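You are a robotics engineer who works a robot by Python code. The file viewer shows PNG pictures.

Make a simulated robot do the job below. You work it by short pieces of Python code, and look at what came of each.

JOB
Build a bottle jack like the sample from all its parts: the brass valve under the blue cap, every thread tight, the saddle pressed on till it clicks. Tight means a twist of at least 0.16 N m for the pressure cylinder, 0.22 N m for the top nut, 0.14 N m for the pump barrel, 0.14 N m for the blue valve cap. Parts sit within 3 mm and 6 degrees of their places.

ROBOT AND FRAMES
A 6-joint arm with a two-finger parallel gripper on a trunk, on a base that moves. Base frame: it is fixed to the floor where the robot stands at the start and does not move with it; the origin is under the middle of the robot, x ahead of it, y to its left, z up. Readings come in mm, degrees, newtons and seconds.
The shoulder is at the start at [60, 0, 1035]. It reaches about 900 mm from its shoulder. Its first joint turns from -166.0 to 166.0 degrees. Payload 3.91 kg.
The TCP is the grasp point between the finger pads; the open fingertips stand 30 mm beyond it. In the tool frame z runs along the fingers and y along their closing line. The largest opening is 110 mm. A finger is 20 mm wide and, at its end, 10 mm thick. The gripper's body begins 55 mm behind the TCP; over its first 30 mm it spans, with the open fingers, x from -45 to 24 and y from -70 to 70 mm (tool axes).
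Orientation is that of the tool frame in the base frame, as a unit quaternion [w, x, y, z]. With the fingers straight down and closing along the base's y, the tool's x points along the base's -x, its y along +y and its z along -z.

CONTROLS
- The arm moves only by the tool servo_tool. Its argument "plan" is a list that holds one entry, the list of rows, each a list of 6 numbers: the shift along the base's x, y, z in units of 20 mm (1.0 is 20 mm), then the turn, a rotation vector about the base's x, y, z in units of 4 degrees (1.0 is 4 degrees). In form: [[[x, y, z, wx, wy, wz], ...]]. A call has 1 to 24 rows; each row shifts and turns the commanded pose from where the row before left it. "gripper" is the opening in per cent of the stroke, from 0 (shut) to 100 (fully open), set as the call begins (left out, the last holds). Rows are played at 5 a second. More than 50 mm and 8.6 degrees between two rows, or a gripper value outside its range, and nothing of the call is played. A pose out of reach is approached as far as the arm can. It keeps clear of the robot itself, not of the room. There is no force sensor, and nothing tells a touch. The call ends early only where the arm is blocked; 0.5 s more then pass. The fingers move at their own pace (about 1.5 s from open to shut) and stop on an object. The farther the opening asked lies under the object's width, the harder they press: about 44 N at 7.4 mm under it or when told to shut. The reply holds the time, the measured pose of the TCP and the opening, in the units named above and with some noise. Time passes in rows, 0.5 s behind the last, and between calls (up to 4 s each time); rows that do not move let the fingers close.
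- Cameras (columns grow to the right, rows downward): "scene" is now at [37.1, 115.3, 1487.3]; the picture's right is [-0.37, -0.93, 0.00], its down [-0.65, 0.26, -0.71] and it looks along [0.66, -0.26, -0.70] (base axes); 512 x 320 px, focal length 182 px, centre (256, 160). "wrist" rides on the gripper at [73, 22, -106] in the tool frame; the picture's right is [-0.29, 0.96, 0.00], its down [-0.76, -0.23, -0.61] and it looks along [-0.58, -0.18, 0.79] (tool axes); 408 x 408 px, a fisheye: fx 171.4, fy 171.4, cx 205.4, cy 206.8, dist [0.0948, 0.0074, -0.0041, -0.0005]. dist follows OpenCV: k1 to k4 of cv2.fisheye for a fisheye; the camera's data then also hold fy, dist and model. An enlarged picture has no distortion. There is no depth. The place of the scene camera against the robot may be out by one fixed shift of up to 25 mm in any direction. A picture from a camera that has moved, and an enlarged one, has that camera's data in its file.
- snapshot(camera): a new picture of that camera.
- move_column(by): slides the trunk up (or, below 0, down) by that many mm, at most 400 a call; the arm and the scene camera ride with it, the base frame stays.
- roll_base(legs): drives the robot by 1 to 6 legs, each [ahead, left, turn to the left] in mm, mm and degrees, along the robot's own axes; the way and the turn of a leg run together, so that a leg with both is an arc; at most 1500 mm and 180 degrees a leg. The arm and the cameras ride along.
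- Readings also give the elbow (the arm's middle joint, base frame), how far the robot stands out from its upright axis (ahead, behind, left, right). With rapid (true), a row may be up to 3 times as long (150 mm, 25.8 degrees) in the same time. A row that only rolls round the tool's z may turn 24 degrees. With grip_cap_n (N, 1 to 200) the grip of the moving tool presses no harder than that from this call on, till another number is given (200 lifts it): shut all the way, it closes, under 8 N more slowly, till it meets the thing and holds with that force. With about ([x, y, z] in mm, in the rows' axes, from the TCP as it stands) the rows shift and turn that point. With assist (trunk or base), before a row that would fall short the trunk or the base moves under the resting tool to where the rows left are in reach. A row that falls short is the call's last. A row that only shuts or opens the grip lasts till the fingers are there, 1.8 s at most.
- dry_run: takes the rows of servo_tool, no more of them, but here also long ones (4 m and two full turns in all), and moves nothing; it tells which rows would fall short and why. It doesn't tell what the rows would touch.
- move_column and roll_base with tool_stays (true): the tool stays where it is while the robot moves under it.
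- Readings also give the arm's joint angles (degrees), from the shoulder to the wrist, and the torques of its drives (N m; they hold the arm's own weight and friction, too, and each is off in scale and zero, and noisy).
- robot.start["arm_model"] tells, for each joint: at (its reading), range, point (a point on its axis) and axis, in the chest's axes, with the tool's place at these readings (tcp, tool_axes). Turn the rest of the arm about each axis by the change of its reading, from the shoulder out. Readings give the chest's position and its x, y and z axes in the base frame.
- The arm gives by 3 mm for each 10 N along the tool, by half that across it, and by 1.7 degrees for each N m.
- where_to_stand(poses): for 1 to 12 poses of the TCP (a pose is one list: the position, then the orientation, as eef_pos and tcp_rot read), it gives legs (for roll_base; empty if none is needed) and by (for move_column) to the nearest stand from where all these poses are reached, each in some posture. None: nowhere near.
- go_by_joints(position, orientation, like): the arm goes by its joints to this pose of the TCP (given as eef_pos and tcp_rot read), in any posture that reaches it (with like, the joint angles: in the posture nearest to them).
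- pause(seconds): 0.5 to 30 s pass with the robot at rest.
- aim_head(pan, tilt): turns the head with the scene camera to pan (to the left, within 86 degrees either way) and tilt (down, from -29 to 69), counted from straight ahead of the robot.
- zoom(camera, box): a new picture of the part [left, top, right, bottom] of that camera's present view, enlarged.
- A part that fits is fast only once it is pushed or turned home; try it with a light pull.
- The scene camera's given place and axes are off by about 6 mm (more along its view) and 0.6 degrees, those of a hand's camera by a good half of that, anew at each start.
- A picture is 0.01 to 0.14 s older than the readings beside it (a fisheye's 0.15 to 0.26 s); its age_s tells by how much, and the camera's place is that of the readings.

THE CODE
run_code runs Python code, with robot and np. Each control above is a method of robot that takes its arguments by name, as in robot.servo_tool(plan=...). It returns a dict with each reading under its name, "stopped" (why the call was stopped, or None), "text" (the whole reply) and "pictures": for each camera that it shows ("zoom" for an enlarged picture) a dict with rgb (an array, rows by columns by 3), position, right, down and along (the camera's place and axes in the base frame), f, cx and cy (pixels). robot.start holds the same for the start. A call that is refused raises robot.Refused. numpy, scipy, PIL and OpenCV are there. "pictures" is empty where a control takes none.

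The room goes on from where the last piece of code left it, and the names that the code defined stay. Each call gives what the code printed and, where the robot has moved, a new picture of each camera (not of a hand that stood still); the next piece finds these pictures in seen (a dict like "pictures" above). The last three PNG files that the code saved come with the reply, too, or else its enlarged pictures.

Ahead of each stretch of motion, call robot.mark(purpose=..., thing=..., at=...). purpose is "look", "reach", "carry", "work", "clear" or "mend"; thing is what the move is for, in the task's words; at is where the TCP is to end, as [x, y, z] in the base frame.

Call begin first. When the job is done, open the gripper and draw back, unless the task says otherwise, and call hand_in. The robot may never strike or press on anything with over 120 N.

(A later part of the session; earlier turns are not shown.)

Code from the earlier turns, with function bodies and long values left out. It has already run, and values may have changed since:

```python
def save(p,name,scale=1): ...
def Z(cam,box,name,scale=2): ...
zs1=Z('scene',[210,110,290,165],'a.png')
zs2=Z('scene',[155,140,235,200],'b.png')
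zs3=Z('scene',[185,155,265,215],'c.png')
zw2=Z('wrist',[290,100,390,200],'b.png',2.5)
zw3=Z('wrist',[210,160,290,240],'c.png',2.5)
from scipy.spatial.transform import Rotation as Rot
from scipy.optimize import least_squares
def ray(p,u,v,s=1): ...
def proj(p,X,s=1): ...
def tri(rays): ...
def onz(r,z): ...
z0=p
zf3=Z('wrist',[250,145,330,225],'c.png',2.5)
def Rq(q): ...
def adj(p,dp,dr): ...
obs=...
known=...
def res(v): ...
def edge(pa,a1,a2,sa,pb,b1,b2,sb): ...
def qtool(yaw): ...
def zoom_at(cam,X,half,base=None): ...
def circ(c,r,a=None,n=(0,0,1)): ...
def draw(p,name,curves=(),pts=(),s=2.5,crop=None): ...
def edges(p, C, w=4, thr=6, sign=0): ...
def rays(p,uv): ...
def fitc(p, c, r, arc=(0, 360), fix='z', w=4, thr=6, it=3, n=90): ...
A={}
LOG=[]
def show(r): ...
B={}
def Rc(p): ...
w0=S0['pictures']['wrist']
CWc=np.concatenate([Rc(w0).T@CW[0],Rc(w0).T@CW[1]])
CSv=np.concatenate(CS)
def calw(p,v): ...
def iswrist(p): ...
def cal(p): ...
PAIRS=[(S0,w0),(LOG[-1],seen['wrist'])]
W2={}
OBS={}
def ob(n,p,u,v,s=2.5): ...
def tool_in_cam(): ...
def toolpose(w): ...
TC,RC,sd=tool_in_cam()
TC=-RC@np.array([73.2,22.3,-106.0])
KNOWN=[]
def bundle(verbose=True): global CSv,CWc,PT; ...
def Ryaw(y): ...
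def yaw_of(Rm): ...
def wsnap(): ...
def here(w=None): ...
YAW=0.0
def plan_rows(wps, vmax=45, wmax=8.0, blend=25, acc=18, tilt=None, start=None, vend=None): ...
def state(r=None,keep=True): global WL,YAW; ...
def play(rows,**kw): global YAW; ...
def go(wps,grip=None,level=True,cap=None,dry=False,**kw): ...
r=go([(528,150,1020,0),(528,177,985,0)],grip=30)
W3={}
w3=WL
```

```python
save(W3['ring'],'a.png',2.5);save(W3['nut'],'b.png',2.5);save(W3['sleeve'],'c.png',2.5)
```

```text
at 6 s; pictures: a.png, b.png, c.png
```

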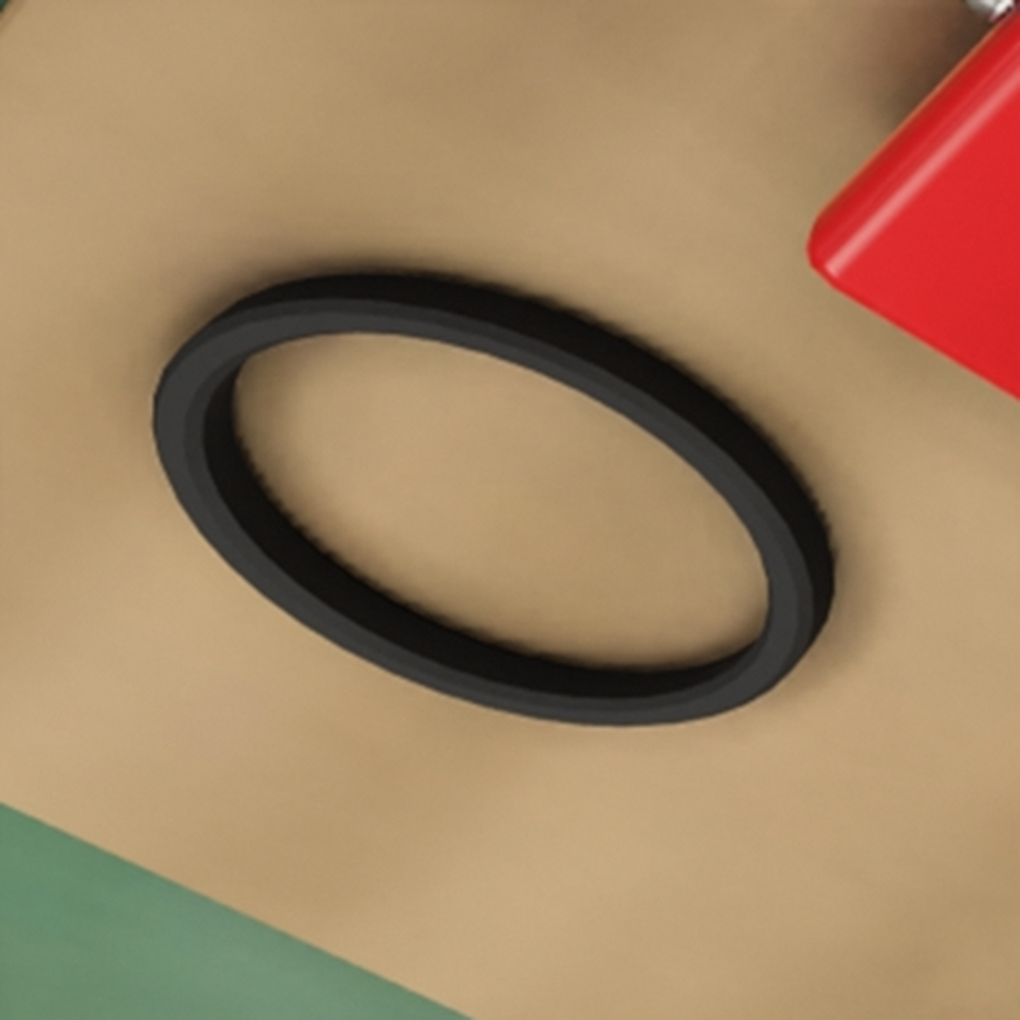

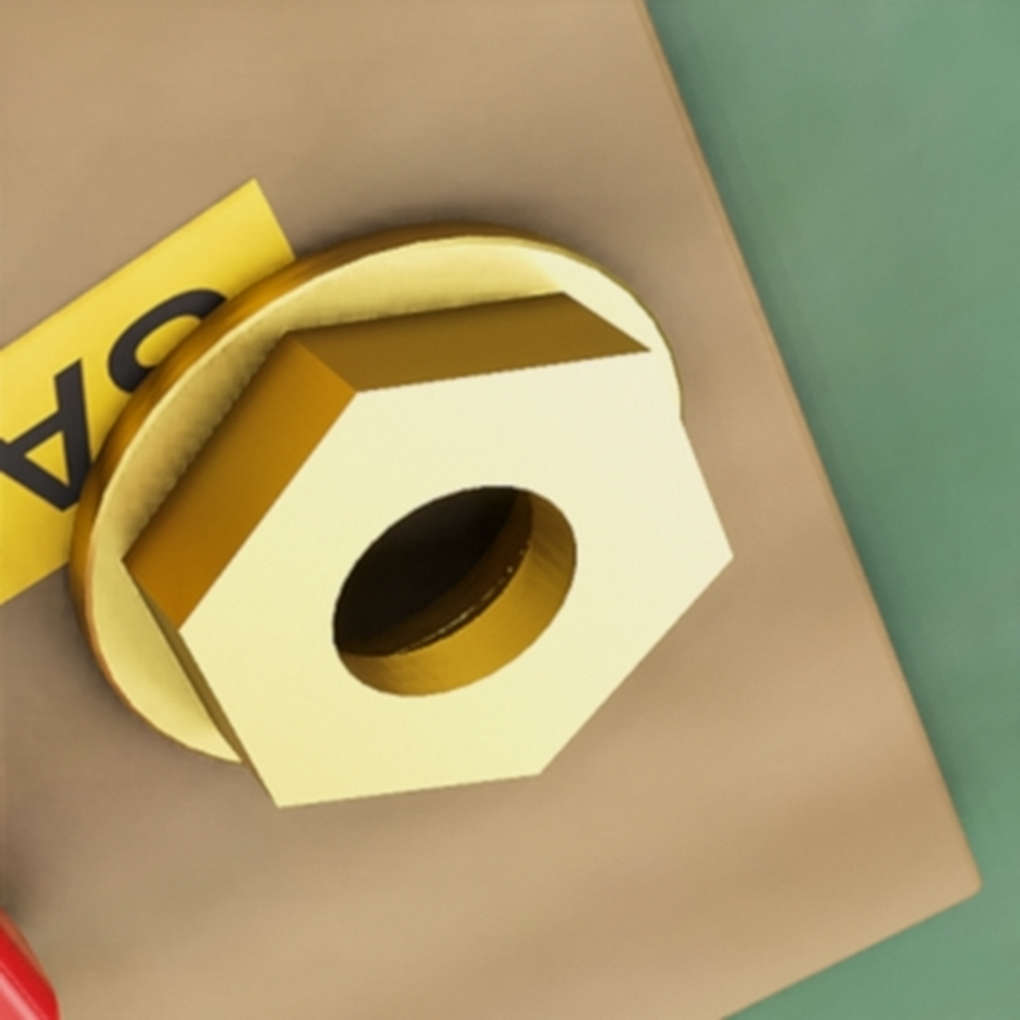

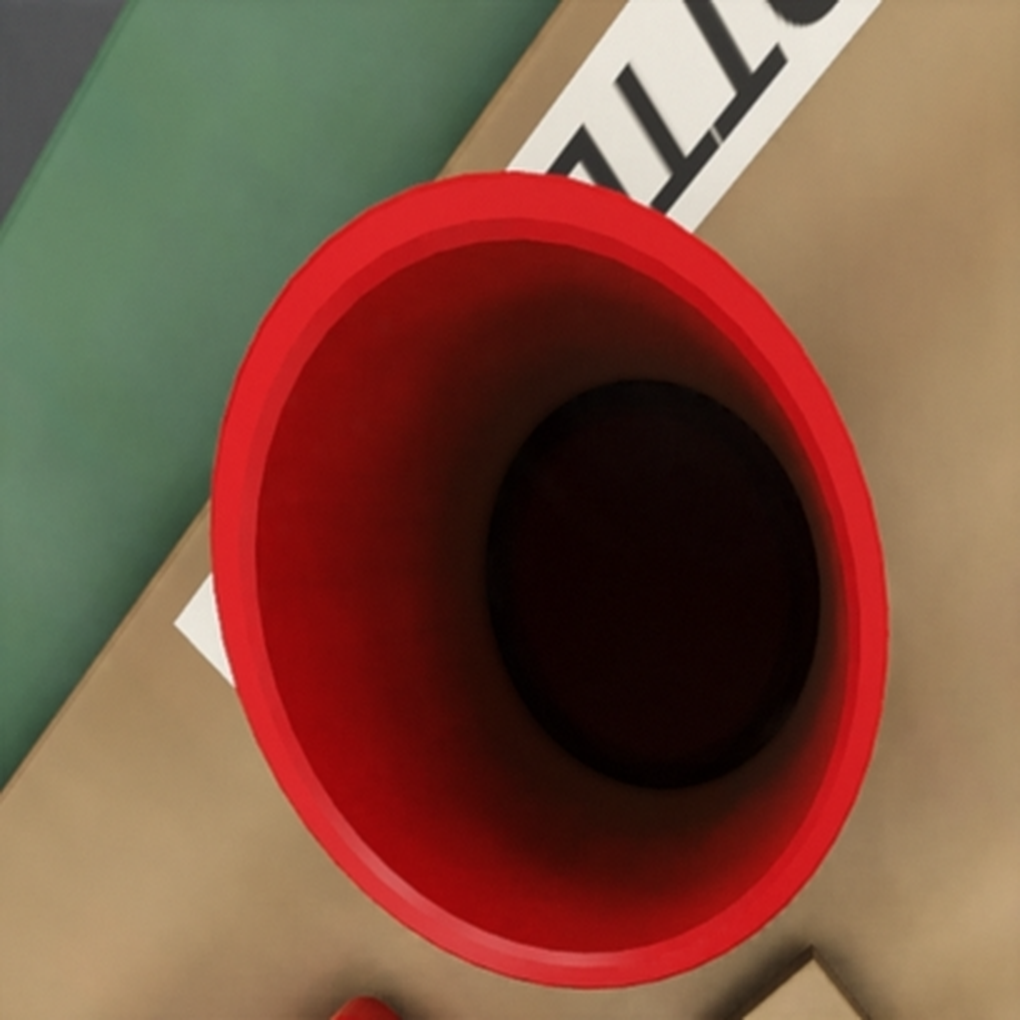

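```python
def cc(p,pts,z,s=2.5,refine=True,w=2.5,arc=(0,360)):
    q=cal(p);X=np.array([onz(ray(q,u,v,s),z) for u,v in pts])[:,:2]
    Am=np.c_[2*X,np.ones(len(X))];so=np.linalg.lstsq(Am,(X**2).sum(1),rcond=None)[0];c=np.array([so[0],so[1],z]);r=np.sqrt(so[2]+so[:2]@so[:2]);e=np.zeros((0,2));m=0
    if refine: c,r,e,m=fitc(q,c,r,arc=arc,w=w,it=2)
    return c,r,e,m,proj(q,c)
def setob(n,p,uv):
    OBS[n]=[o for o in OBS.get(n,[]) if o[0] is not p]+[(p,float(uv[0]),float(uv[1]))]
def rim(n,p,pts,z,s=2.5,**k):
    c,r,e,m,uv=cc(p,pts,z,s,**k);setob(n,p,uv);print(n,c,'r %.2f'%r,'med %.2f'%m,uv*s);return c,r,e
rim('sleeve top',W3['sleeve'],[(510,172),(211,530),(590,989),(889,630),(760,290)],967)
rim('sleeve top',B['sleeve'],[(600,192),(381,410),(490,510),(715,280)],967)
rim('sleeve top',zw2,[(700,310),(751,365),(545,544),(497,490)],967)
rim('sleeve top',zs3,[(290,334),(177,420),(250,486),(365,395)],967,s=2)
rim('nut top',W3['nut'],[(500,485),(577,555),(415,696),(332,625)],888)
rim('nut top',B['sleeve'],[(155,84),(186,108),(105,177),(77,152)],888)
rim('nut top',A['samplelow'],[(245,650),(275,673),(218,716),(189,693)],888)
OBS['nut top']=[o for o in OBS['nut top'] if o[0] is not zs2]
rim('stud',W3['stud'],[(420,524),(320,605),(450,721),(553,640)],905,refine=False)
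rim('boss',W3['base'],[(580,310),(468,400),(680,566),(803,470)],897,refine=False)
rim('boss',W2['base'],[(490,511),(553,570),(370,755),(314,697)],897,refine=False)
rim('pboss',W3['base'],[(345,613),(280,655),(385,727),(447,682)],895,refine=False)
rim('valve',W3['valve'],[(468,596),(415,647),(468,697),(522,647)],895)
ob('vNR',W3['valve'],100,483);ob('vFR',W3['valve'],432,841);ob('vNL',W3['valve'],502,137);ob('vFL',W3['valve'],823,543);ob('vNL',zw2,364,559);ob('vFL',B['sleeve'],611,183)
ob('farleft',W3['nut'],981,887)
ob('bNLb',W3['base'],549,903);ob('bNL',W3['base'],526,950)
ob('ring',W3['ring'],500,497);OBS['ring']=[]
for n,(u,v) in dict(n1=(357,392),n2=(651,350),n3=(734,556),n4=(540,773),n5=(278,807),n6=(178,629)).items(): ob(n,W3['nut'],u,v)
for n,(u,v) in dict(n1=(170,213),n2=(45,238),n3=(7,155),n4=(93,45),n5=(220,29),n6=(259,107)).items(): ob(n,B['sleeve'],u,v)
for n,(u,v) in dict(n1=(290,754),n2=(173,761),n3=(132,699),n4=(195,625),n5=(293,610),n6=(335,668)).items(): ob(n,A['samplelow'],u,v)
bundle()
```

```text
sleeve top [450.16 175.48 967.  ] r 29.37 med 0.02 [556.65 650.81]
sleeve top [449.86 177.58 967.  ] r 29.48 med 0.15 [550.78 345.25]
sleeve top [449.62 177.07 967.  ] r 29.12 med 0.10 [620.42 436.48]
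sleeve top [450.36 177.41 967.  ] r 29.26 med 0.09 [268.64 405.93]
nut top [582.23 295.32 888.  ] r 11.26 med 0.02 [453.78 594.54]
nut top [582.25 299.73 888.  ] r 11.15 med 0.07 [131.62 130.55]
nut top [582.52 299.21 888.  ] r 11.06 med 0.07 [232.68 683.07]
stud [532.91 101.91 905.  ] r 6.37 med 0.00 [436.95 624.24]
boss [556.1   47.86 897.  ] r 17.82 med 0.00 [637.52 443.51]
boss [556.27  53.91 897.  ] r 17.80 med 0.00 [431.37 637.16]
pboss [577.98  -4.84 895.  ] r 9.55 med 0.00 [364.27 671.16]
valve [529.76 174.95 895.  ] r 3.23 med 0.02 [467.78 647.34]
scene [ 3.7  18.44 -2.62  0.19 -0.19  0.37] [0.9  1.48 1.01 0.09 0.1  0.07] 
wrist [-1.82 -3.15 -1.6   0.23 -0.07  0.07] [0.26 0.27 0.37 0.08 0.07 0.04] rms 0.8629379408767777
nearleft [363.33 244.76 867.59] [1.33 1.5  2.56] [0.5 0.5]
farleft [656.84 368.97 864.19] [2.05 1.54 2.23] [0.2 0.6 0.2]
nearright [ 548.72 -206.02  875.91] [6.77 4.36 9.04] [0.5 0.8]
nut top [582.13 295.05 888.12] [1.56 1.08 2.25] [0.7 0.5 0.2 0.7]
sleeve top [450.23 175.72 967.14] [0.33 0.28 0.79] [0.  0.3 0.5 0.3]
s plunger [600.22 226.49 964.28] [1.89 0.85 1.86] [0.2 0.3]
s saddle [ 625.39  175.59 1039.04] [3.46 0.78 2.72] [0.1 0.5]
s cap [647.9  123.06 923.35] [1.96 0.72 2.03] [0.3 1.6 1.6]
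stud [532.12 102.76 906.48] [0.42 0.36 0.69] [1.2 2.5 0.5 0.8 2.2 0.4]
barreltop [672.43 -46.45 914.98] [0.85 0.51 1.03] [0.9 2.9 0.2 0.4]
boss [553.72  50.77 899.81] [0.51 0.43 0.77] [0.4 4.1 1.  0.8 2.8 3.2]
pboss [576.16  -2.22 897.54] [0.54 0.48 0.63] [0.9 0.8 1.8 0.5]
saddle [680.91  27.56 880.65] [0.87 0.54 1.1 ] [0.1 0.7 0.7]
cap [743.75 -40.96 891.55] [1.04 0.55 1.22] [0.7 0.2 0.5]
cyltop [758.31  21.91 982.52] [3.79 0.55 3.03] [0.2 0.2]
valve [529.01 175.12 896.59] [0.63 0.26 1.33] [0.5 1.3 0.3]
plunger [ 703.34 -116.59  931.08] [3.96 1.15 3.79] [0.3 0.3]
ramtop [ 795.54  -65.77 1005.26] [4.54 0.88 3.31] [0.1 0.1]
bNL [645.56 -37.09 876.31] [0.54 0.52 0.64] [1.3 0.9 1.5 0.3]
bNLb [645.32 -36.73 867.75] [0.74 0.52 0.72] [0.3 1.1 1.5 2.6 1. ]
bFL [679.25 -20.51 877.95] [1.9  0.52 2.14] [0.7 0.5 0.4]
bNR [658.09 -72.16 878.65] [2.22 0.55 2.55] [1.  0.7 0.3]
bFR [701.74 -55.19 870.82] [1.29 0.8  1.62] [0. 0.]
cNL [720.5   35.23 885.95] [0.97 0.59 1.16] [1.1 0.5 0.4]
cNLb [721.4   36.01 865.79] [0.97 0.58 1.17] [0.3 0.2 0. ]
cNR [742.67 -14.97 885.13] [1.03 0.56 1.2 ] [0.9 0.4 0.3]
cNRb [742.64 -15.14 866.07] [1.06 0.59 1.27] [0.6 0.5 0.1]
vNR [519.51 153.1  876.84] [0.5  0.32 1.18] [0.5 0.6 0.1]
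vFR [550.13 166.34 876.99] [0.67 0.29 1.3 ] [0.4 0.5 0.1]
vNL [506.26 184.21 876.97] [0.64 0.28 2.11] [0.1 0.7]
vFL [537.83 197.2  875.03] [0.83 0.25 1.84] [0.  0.1]
n1 [557.35 284.8  888.64] [2.21 1.72 3.86] [0.8 0.2 7.3]
n2 [562.27 311.61 886.64] [1.19 1.04 1.93] [0.2 0.8 0.5]
n3 [585.65 320.66 888.31] [1.45 1.17 2.05] [0.5 0.4 0.9]
n4 [605.01 303.72 889.82] [1.97 1.25 2.47] [0.7 3.5 0.2]
n5 [602.89 278.84 887.68] [2.15 1.11 2.77] [0.1 0.1 0. ]
n6 [580.1  270.04 885.11] [1.7  0.91 2.51] [0.2 0.4 0.1]
known [-0.4  1.2  0.1  0.3 -0.7  2.3  0.5 -0.7  1.2 -1.6  0.1 -0.2 -0.4  0. ]
at 6 s; pictures: none, as the robot has not moved
```

```python
def vkey(p): return ('w' if iswrist(p) else 's',)+tuple(np.round(p['position'],1))+tuple(np.round(p['along'],4))
def dcam(p,u,v):
    o,d=ray(p,u,v);return np.linalg.solve(Rc(p),d)
VO={};FS=np.zeros(2)
def bundle2(verbose=True,sp=0.5,sr=0.05,sf=0.005,extra=None,s1=1.0):
    global CWc,CSv,PT,VO,FS,ST1
    names=[n for n in OBS if len(OBS[n])>1 or n in LEVELS_ALL()]
    O=[(i,)+o for i,n in enumerate(names) for o in OBS[n]]+[(-1,p,u,v) for X,w,p,u,v in KNOWN]
    keys=list(dict.fromkeys(vkey(o[1]) for o in O));vi=np.array([keys.index(vkey(o[1])) for o in O])
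    pi=np.array([o[0] for o in O]);dc=np.array([dcam(*o[1:]) for o in O]);RM=np.array([Rot.from_matrix(Rc(o[1])).as_matrix() for o in O]);PO=np.array([o[1]['position'] for o in O])
    W=np.array([iswrist(o[1]) for o in O]);F=np.array([o[1]['f'] for o in O]);first=np.array([vkey(o[1]) in (vkey(w0),vkey(z0)) for o in O])
    KX=np.array([toolpose(w)[0]+toolpose(w)[1]@X for X,w,p,u,v in KNOWN]);nk=len(KX);nv=len(keys)
    def res(v,full=False):
        vo=v[18:18+6*nv].reshape(-1,6);X=v[18+6*nv:].reshape(-1,3);st=v[14:18]
        d=dc.copy();d[:,:2]*=(1+np.where(W,v[13],v[12]))[:,None]
        d=np.where(W[:,None],Rot.from_rotvec(np.radians(v[9:12])).apply(d),d);d=np.einsum('nij,nj->ni',RM,d)
        d=np.where(W[:,None],d,Rot.from_rotvec(np.radians(v[3:6])).apply(d))
        o=PO+np.where(W[:,None],RM@v[6:9],v[:3])
        m=(pi>=0)|~W
        o=o+vo[vi,:3]*m[:,None];d=Rot.from_rotvec(np.radians(vo[vi,3:]*m[:,None])).apply(d)
        f1=first&(pi>=0);Rs=Rot.from_euler('z',st[3],degrees=True)
        o=np.where(f1[:,None],Rs.apply(o)+st[:3],o);d=np.where(f1[:,None],Rs.apply(d),d)
        d/=np.linalg.norm(d,axis=1)[:,None]
        XX=np.concatenate([X[pi[pi>=0]],KX]);dd=np.linalg.norm(XX-o,axis=1);ee=XX-o
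        a=np.cross(d,[0,0,1.]);a/=np.linalg.norm(a,axis=1)[:,None];b=np.cross(d,a);sg=np.hypot(0.12,dd*0.6/F)
        r=np.stack([(ee*a).sum(1)/sg,(ee*b).sum(1)/sg],1)
        if full: return r
        pr=np.concatenate([v[0:3]/15,v[3:6]/0.5,v[6:9]/3,v[9:12]/0.3,v[12:14]/sf,st/np.array([s1,s1,0.05,0.1*s1]),(vo/np.array([sp]*3+[sr]*3)).ravel()])
        lv=[]
        for g in LEVELS:
            zz=[X[names.index(n),2] for n in g if n in names];lv+=[(q-zz[0])/0.2 for q in zz[1:]]
        for a_,b_ in PLUMB: lv+=list((X[names.index(a_),:2]-X[names.index(b_),:2])/0.2)
        return np.concatenate([r.ravel(),pr,lv])
    X0=[PT[n] if n in PT else (tri([ray(cal(p),u,vv) for p,u,vv in OBS[n]])[0] if len(OBS[n])>1 else onz(ray(cal(OBS[n][0][0]),*OBS[n][0][1:]),880)) for n in names]
    v0=np.concatenate([CSv,CWc,FS,np.zeros(4+6*nv)]+X0)
    s=least_squares(res,v0,loss='soft_l1',x_scale='jac');v=s.x
    CSv=v[:6].copy();CWc=v[6:12].copy();FS=v[12:14].copy();ST1=v[14:18];VO={k:v[18+6*i:24+6*i] for i,k in enumerate(keys)}
    X=v[18+6*nv:].reshape(-1,3);PT=dict(zip(names,X));sd=np.sqrt(np.diag(np.linalg.pinv(s.jac.T@s.jac)));r=res(v,True)
    print('cost %.1f'%s.cost,'scene',CSv,'wrist',CWc,sd[6:12],'f%',FS*100,'stand1',ST1)
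    for k in keys: print('  ',k[0],np.array(k[1:4]),VO[k])
    for i,n in enumerate(names):
        if verbose is True or (verbose and n in verbose): print(n,PT[n],sd[18+6*nv+3*i:21+6*nv+3*i],np.round(np.hypot(*r[pi==i].T),1))
    print('known',np.round(np.hypot(*r[pi<0].T),1))
LEVELS=[['nearleft','farleft','nearright','bNLb','cNLb','cNRb'],['bNL','bFL','bNR','bFR'],['cNL','cNR'],['vNR','vFR','vNL','vFL'],['nut top','n1','n2','n3','n4','n5','n6']]
PLUMB=[('bNL','bNLb'),('cNL','cNLb'),('cNR','cNRb')]
def LEVELS_ALL(): return []
OBS['n1']=OBS['n1'][:2];ob('n1',A['samplelow'],290,742) if False else None
bundle2(sp=1.0,sr=0.1,s1=2)
```

```text
cost 42.7 scene [ 3.93 16.16 -3.31  0.38 -0.24  0.46] wrist [-2.67 -3.19 -1.85  0.19  0.19  0.14] [0.51 0.55 0.71 0.2  0.16 0.09] f% [-0.12 -0.02] stand1 [ 0.66  0.11 -0.   -0.03]
   s [  37.1  115.3 1487.3] [-0.23 -0.22  0.04  0.   -0.   -0.  ]
   w [ 337.  -110.9 1252.3] [ 0.43 -0.81 -0.15 -0.02  0.05 -0.05]
   w [ 452.8  198.7 1090.7] [ 0.05 -0.45  0.3   0.06 -0.08 -0.03]
   s [ 149.8  -35.1 1487.3] [ 0.25  0.28 -0.06  0.01 -0.    0.02]
   w [ 451.  -261.8 1252.6] [-0.5   0.12 -0.24 -0.02  0.02  0.07]
nearleft [364.26 244.42 868.74] [1.38 1.67 1.62] [0.8 0.8]
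farleft [654.68 367.17 868.72] [1.81 2.18 1.63] [1.  0.8 0.2]
nearright [ 554.92 -208.63  868.74] [2.13 1.81 1.63] [0.8 1.4]
nut top [581.92 294.68 890.13] [1.48 1.61 1.85] [0.4 0.5 0.5 0.4]
sleeve top [450.34 175.27 968.48] [0.9  1.06 1.23] [0.3 0.3 0.3 0.3]
s plunger [600.71 225.98 965.26] [1.8  1.42 1.88] [0.1 0.2]
s saddle [ 625.83  174.97 1039.56] [2.72 1.26 2.23] [0.1 0.2]
s cap [648.76 123.17 923.78] [1.71 1.21 1.84] [0.2 0.9 1.4]
stud [532.04 103.01 907.75] [1.05 1.   1.32] [1.9 1.1 0.3 0.6 0.4 0.2]
barreltop [671.08 -45.82 917.15] [1.48 0.99 1.5 ] [0.4 0.3 0.3 0.9]
boss [553.8   51.11 900.98] [1.13 0.97 1.4 ] [0.1 4.1 1.4 0.9 2.2 1.1]
pboss [576.03  -1.44 898.4 ] [1.19 0.94 1.36] [0.2 0.3 0.2 0.1]
saddle [679.18  28.15 883.2 ] [1.6  1.11 1.67] [0.2 0.3 0.3]
cap [742.08 -39.96 893.72] [1.86 1.13 1.78] [1.2 0.4 0.3]
cyltop [756.61  22.32 984.32] [3.3  1.13 2.66] [0.2 0.1]
valve [528.99 175.08 898.07] [1.13 1.13 1.62] [0.5 0.8 0.3]
plunger [ 702.62 -115.49  932.21] [3.87 1.41 3.6 ] [0.8 0.7]
ramtop [ 793.69  -64.92 1006.72] [4.17 1.26 3.03] [0.6 0.5]
bNL [645.06 -35.8  877.35] [1.43 0.99 1.55] [1.7 0.1 1.1 0.1]
bNLb [645.07 -35.79 868.76] [1.43 0.99 1.61] [1.  1.2 0.5 0.9 1.1]
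bFL [680.99 -20.18 877.34] [1.64 1.07 1.56] [0.5 0.9 1.1]
bNR [660.38 -71.93 877.34] [1.56 1.03 1.56] [0.9 0.5 0.4]
bFR [697.12 -56.49 877.32] [1.67 1.08 1.56] [0.6 0.7]
cNL [719.2   36.32 887.75] [1.72 1.2  1.63] [1.5 1.  0.5]
cNLb [719.21  36.4  868.76] [1.72 1.2  1.64] [0.7 0.6 0.2]
cNR [740.65 -14.18 887.72] [1.8  1.14 1.63] [0.7 0.4 0.2]
cNRb [740.66 -14.2  868.72] [1.8  1.14 1.64] [0.6 0.4 0.6]
vNR [519.75 153.18 877.93] [1.1  1.11 1.52] [0.9 0.1 0.3]
vFR [550.41 166.39 877.94] [1.19 1.15 1.52] [1.1 0.7 0.3]
vNL [506.55 184.17 877.93] [1.09 1.16 1.53] [0.2 1.8]
vFL [537.3  197.14 877.91] [1.16 1.21 1.53] [0.2 0.9]
n1 [557.56 284.81 890.12] [1.36 1.54 1.86] [0.2 0.4]
n2 [561.22 310.4  890.11] [1.4  1.67 1.85] [0.1 0.7 0.8]
n3 [585.57 320.36 890.14] [1.52 1.74 1.85] [0.5 0.7 1.1]
n4 [606.07 304.23 890.15] [1.63 1.7  1.86] [0.8 4.6 1.6]
n5 [602.24 278.36 890.13] [1.57 1.55 1.86] [0.2 0.1 0.5]
n6 [577.81 268.65 890.1 ] [1.45 1.48 1.86] [0.4 1.  1. ]
known [0.2 0.6 1.6 0.8 2.8 0.3 0.6]
at 6 s; pictures: none, as the robot has not moved
```

```python
OBS['boss']=[o for o in OBS['boss'] if o[0] is not zf3]
OBS['n4']=[o for o in OBS['n4'] if o[0] is not B['sleeve']]
T,Rm=toolpose(w3)
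W3['tips']=zoom_at('wrist',T+Rm@np.array([0,0,12]),38,w3)
def fingerlines(w,gw):
    T,Rm=toolpose(w);L=[]
    for sy in(-1,1):
        for x in(-9.4,9.4): L.append(T+np.array([[x,sy*gw/2,z] for z in np.linspace(-30,30,16)])@Rm.T)
        L.append(T+np.array([[x,sy*gw/2,30] for x in np.linspace(-9.4,9.4,8)])@Rm.T)
    return L
draw(cal(W3['tips']),'a.png',fingerlines(w3,30))
save(W3['tips'],'b.png',2.5)
zg=zoom_at('scene',T+np.array([0,0,70]),110);save(zg,'c.png',2.5)
```

```text
at 6 s; pictures: a.png, b.png, c.png
```

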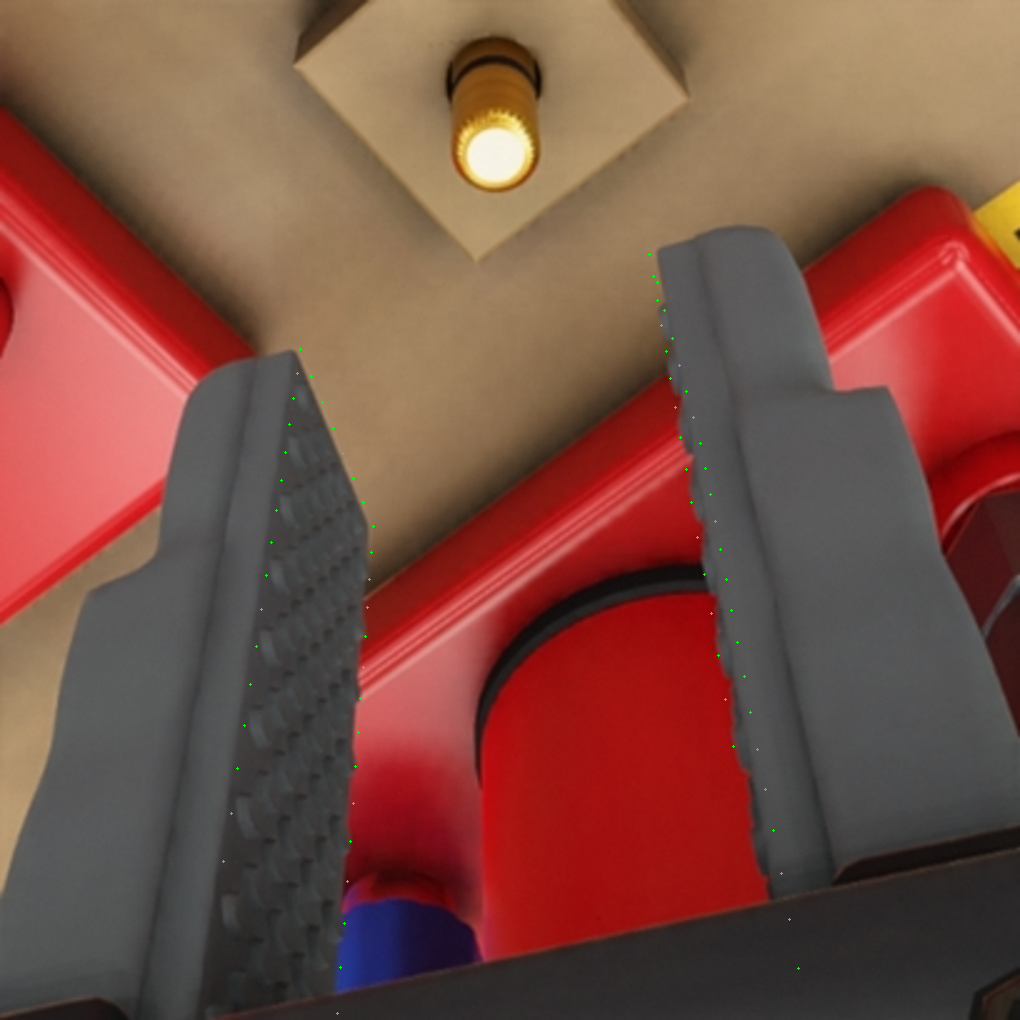

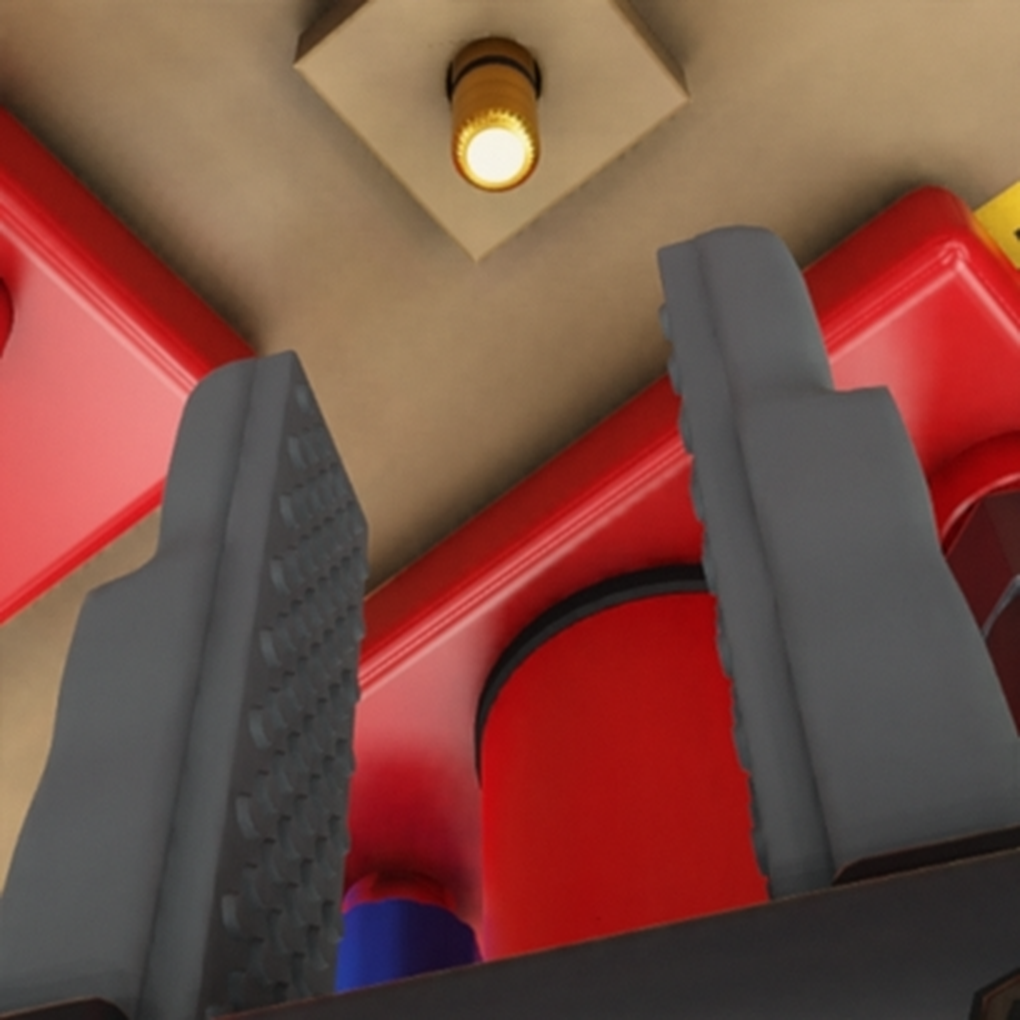

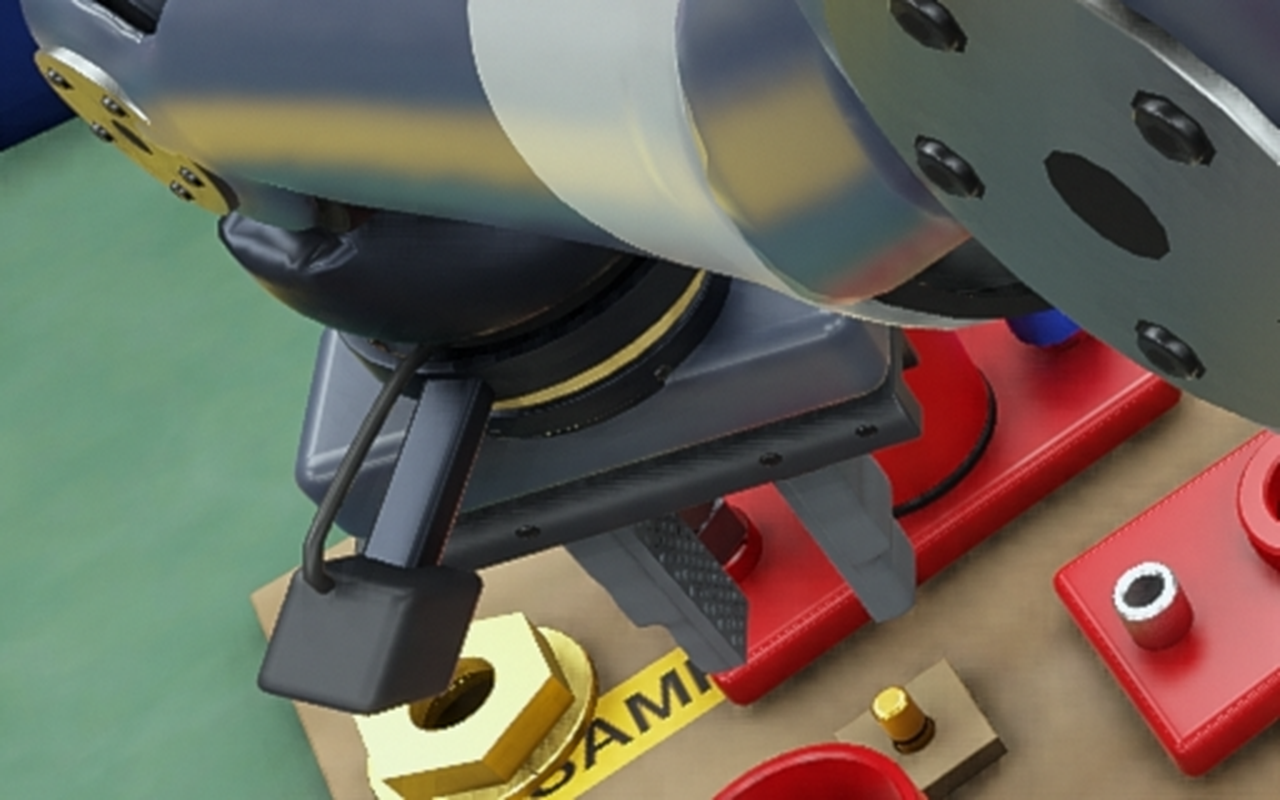

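```python
KNOWN=[(np.array([X[0],np.sign(X[1])*55.6,X[2]]),w,p,u,v) for X,w,p,u,v in KNOWN]
for X,u,v in [((9.4,-15.6,30),294,351),((-9.4,-15.6,30),367,525),((9.4,15.6,30),659,250)]: KNOWN.append((np.array(X,float),w3,W3['tips'],u/2.5,v/2.5))
bundle2(verbose=['valve','stud','boss','vNR','bNLb'],sp=0.5,sr=0.07,s1=1.5,sf=0.002)
zv=PT['valve'][2]
c,r,e,m,uv=cc(W3['valve'],[(468,596),(415,647),(468,697),(522,647)],zv);print(c,r)
tgt=[c[0],c[1],zv-8+30]
robot.mark(purpose='reach',thing='brass valve',at=[round(x) for x in tgt])
r=go([tgt+[0]],vmax=25,acc=10)
```

```text
cost 38.1 scene [ 3.06 17.41 -1.91  0.34 -0.23  0.41] wrist [-2.47 -2.73 -3.3   0.26  0.13  0.12] [0.36 0.5  0.44 0.18 0.12 0.08] f% [-0.02  0.03] stand1 [ 0.78 -0.33  0.   -0.03]
   s [  37.1  115.3 1487.3] [-0.13  0.02 -0.02  0.    0.01 -0.  ]
   w [ 337.  -110.9 1252.3] [-0.   -0.35 -0.03 -0.02  0.03 -0.04]
   w [ 452.8  198.7 1090.7] [ 0.09  0.01  0.05  0.04 -0.05 -0.03]
   s [ 149.8  -35.1 1487.3] [ 0.14 -0.01  0.01  0.   -0.01  0.01]
   w [ 451.  -261.8 1252.6] [-0.36  0.03 -0.11 -0.01  0.03  0.06]
stud [531.33 103.46 908.6 ] [0.69 0.55 0.86] [1.8 1.4 0.2 0.7 0.2 0.3]
boss [553.23  51.39 901.97] [0.76 0.59 0.92] [0.6 2.  1.6 1.3 0.9]
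valve [528.29 175.65 898.84] [0.78 0.59 1.24] [0.5 0.9 0.3]
bNLb [644.38 -35.62 869.53] [0.95 0.62 1.04] [1.  1.2 0.4 0.7 1.1]
vNR [518.98 153.69 878.7 ] [0.73 0.6  1.05] [0.9 0.2 0.2]
known [0.5 0.5 1.7 1.2 1.8 0.3 1.5 0.7 0.8 2.4]
[528.06 175.51 898.84] 3.191633532322512
rows 5
t 7.0 stop None eef [529.4, 174.4, 919.9] w 30.2 q [-42.2, 40.5, 0.0, 81.8, 0.1, 57.6, 42.2] tq [1.75, -16.08, 0.05, -6.52, 0.11, 0.08, 0.0] chest z 1034.3
   TCP [530.62 175.38 919.23] yaw 0.09 tilt [-0.02  0.06]
at 7 s; pictures: scene, wrist
```

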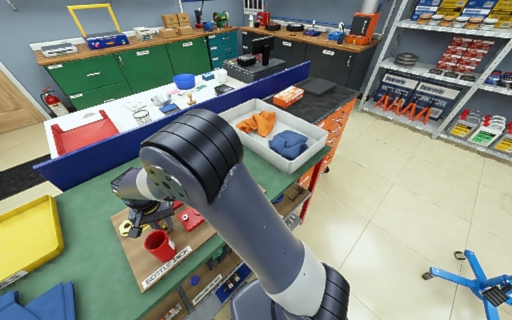

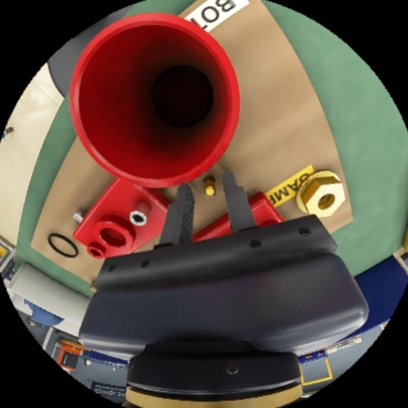

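```python
print(WL['position'],seen['wrist']['position']);state();w4=WL;print(w4['position'])
T,Rm=toolpose(w4)
W4={}
W4['tips']=zoom_at('wrist',T+Rm@np.array([0,0,28]),24,w4)
W4['stud']=zoom_at('wrist',PT['stud'],18,w4)
draw(cal(W4['tips']),'a.png',fingerlines(w4,31.2)+[circ(PT['valve'],3.2)])
draw(cal(W4['stud']),'b.png',[circ(PT['stud'],6.3)])
```

```text
[ 457.5  197.6 1025.3] [ 457.5  197.6 1025.3]
   TCP [530.62 175.38 919.23] yaw 0.09 tilt [-0.02  0.06]
[ 457.5  197.6 1025.3]
at 7 s; pictures: a.png, b.png
```

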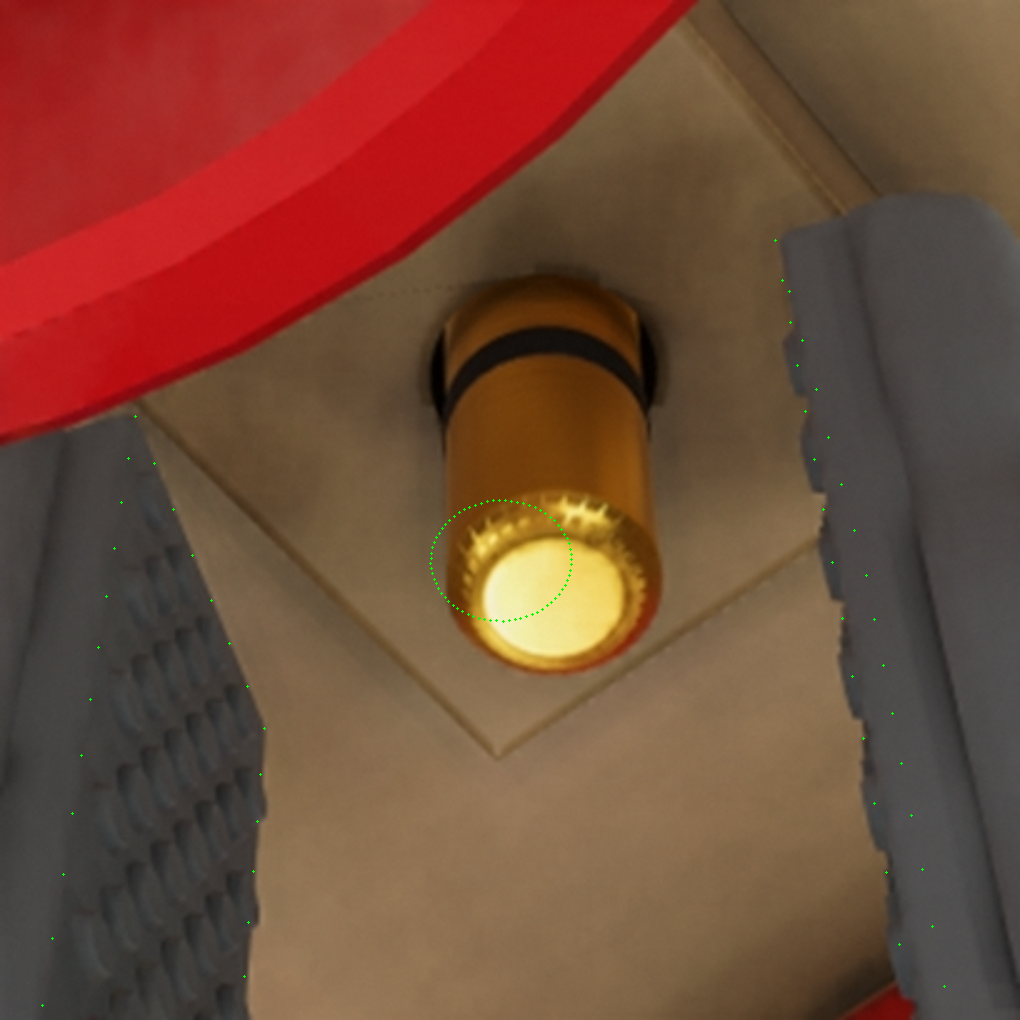

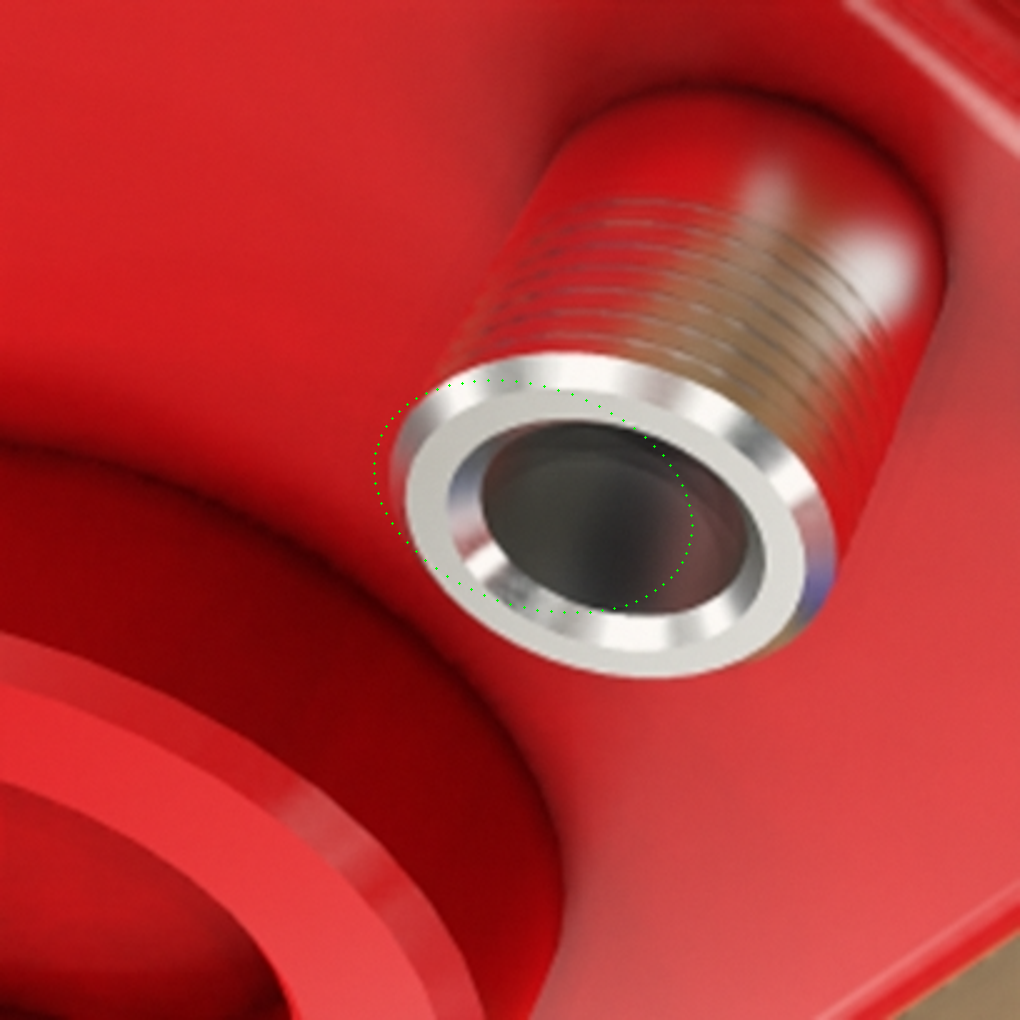

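```python
W4['base']=zoom_at('wrist',[565,28,895],50,w4);W4['nut']=zoom_at('wrist',[582,295,885],42,w4);W4['sleeve']=zoom_at('wrist',[450,175,968],45,w4)
save(W4['base'],'a.png',2.5);save(W4['nut'],'b.png',2.5);save(W4['sleeve'],'c.png',2.5)
```

```text
at 7 s; pictures: a.png, b.png, c.png
```

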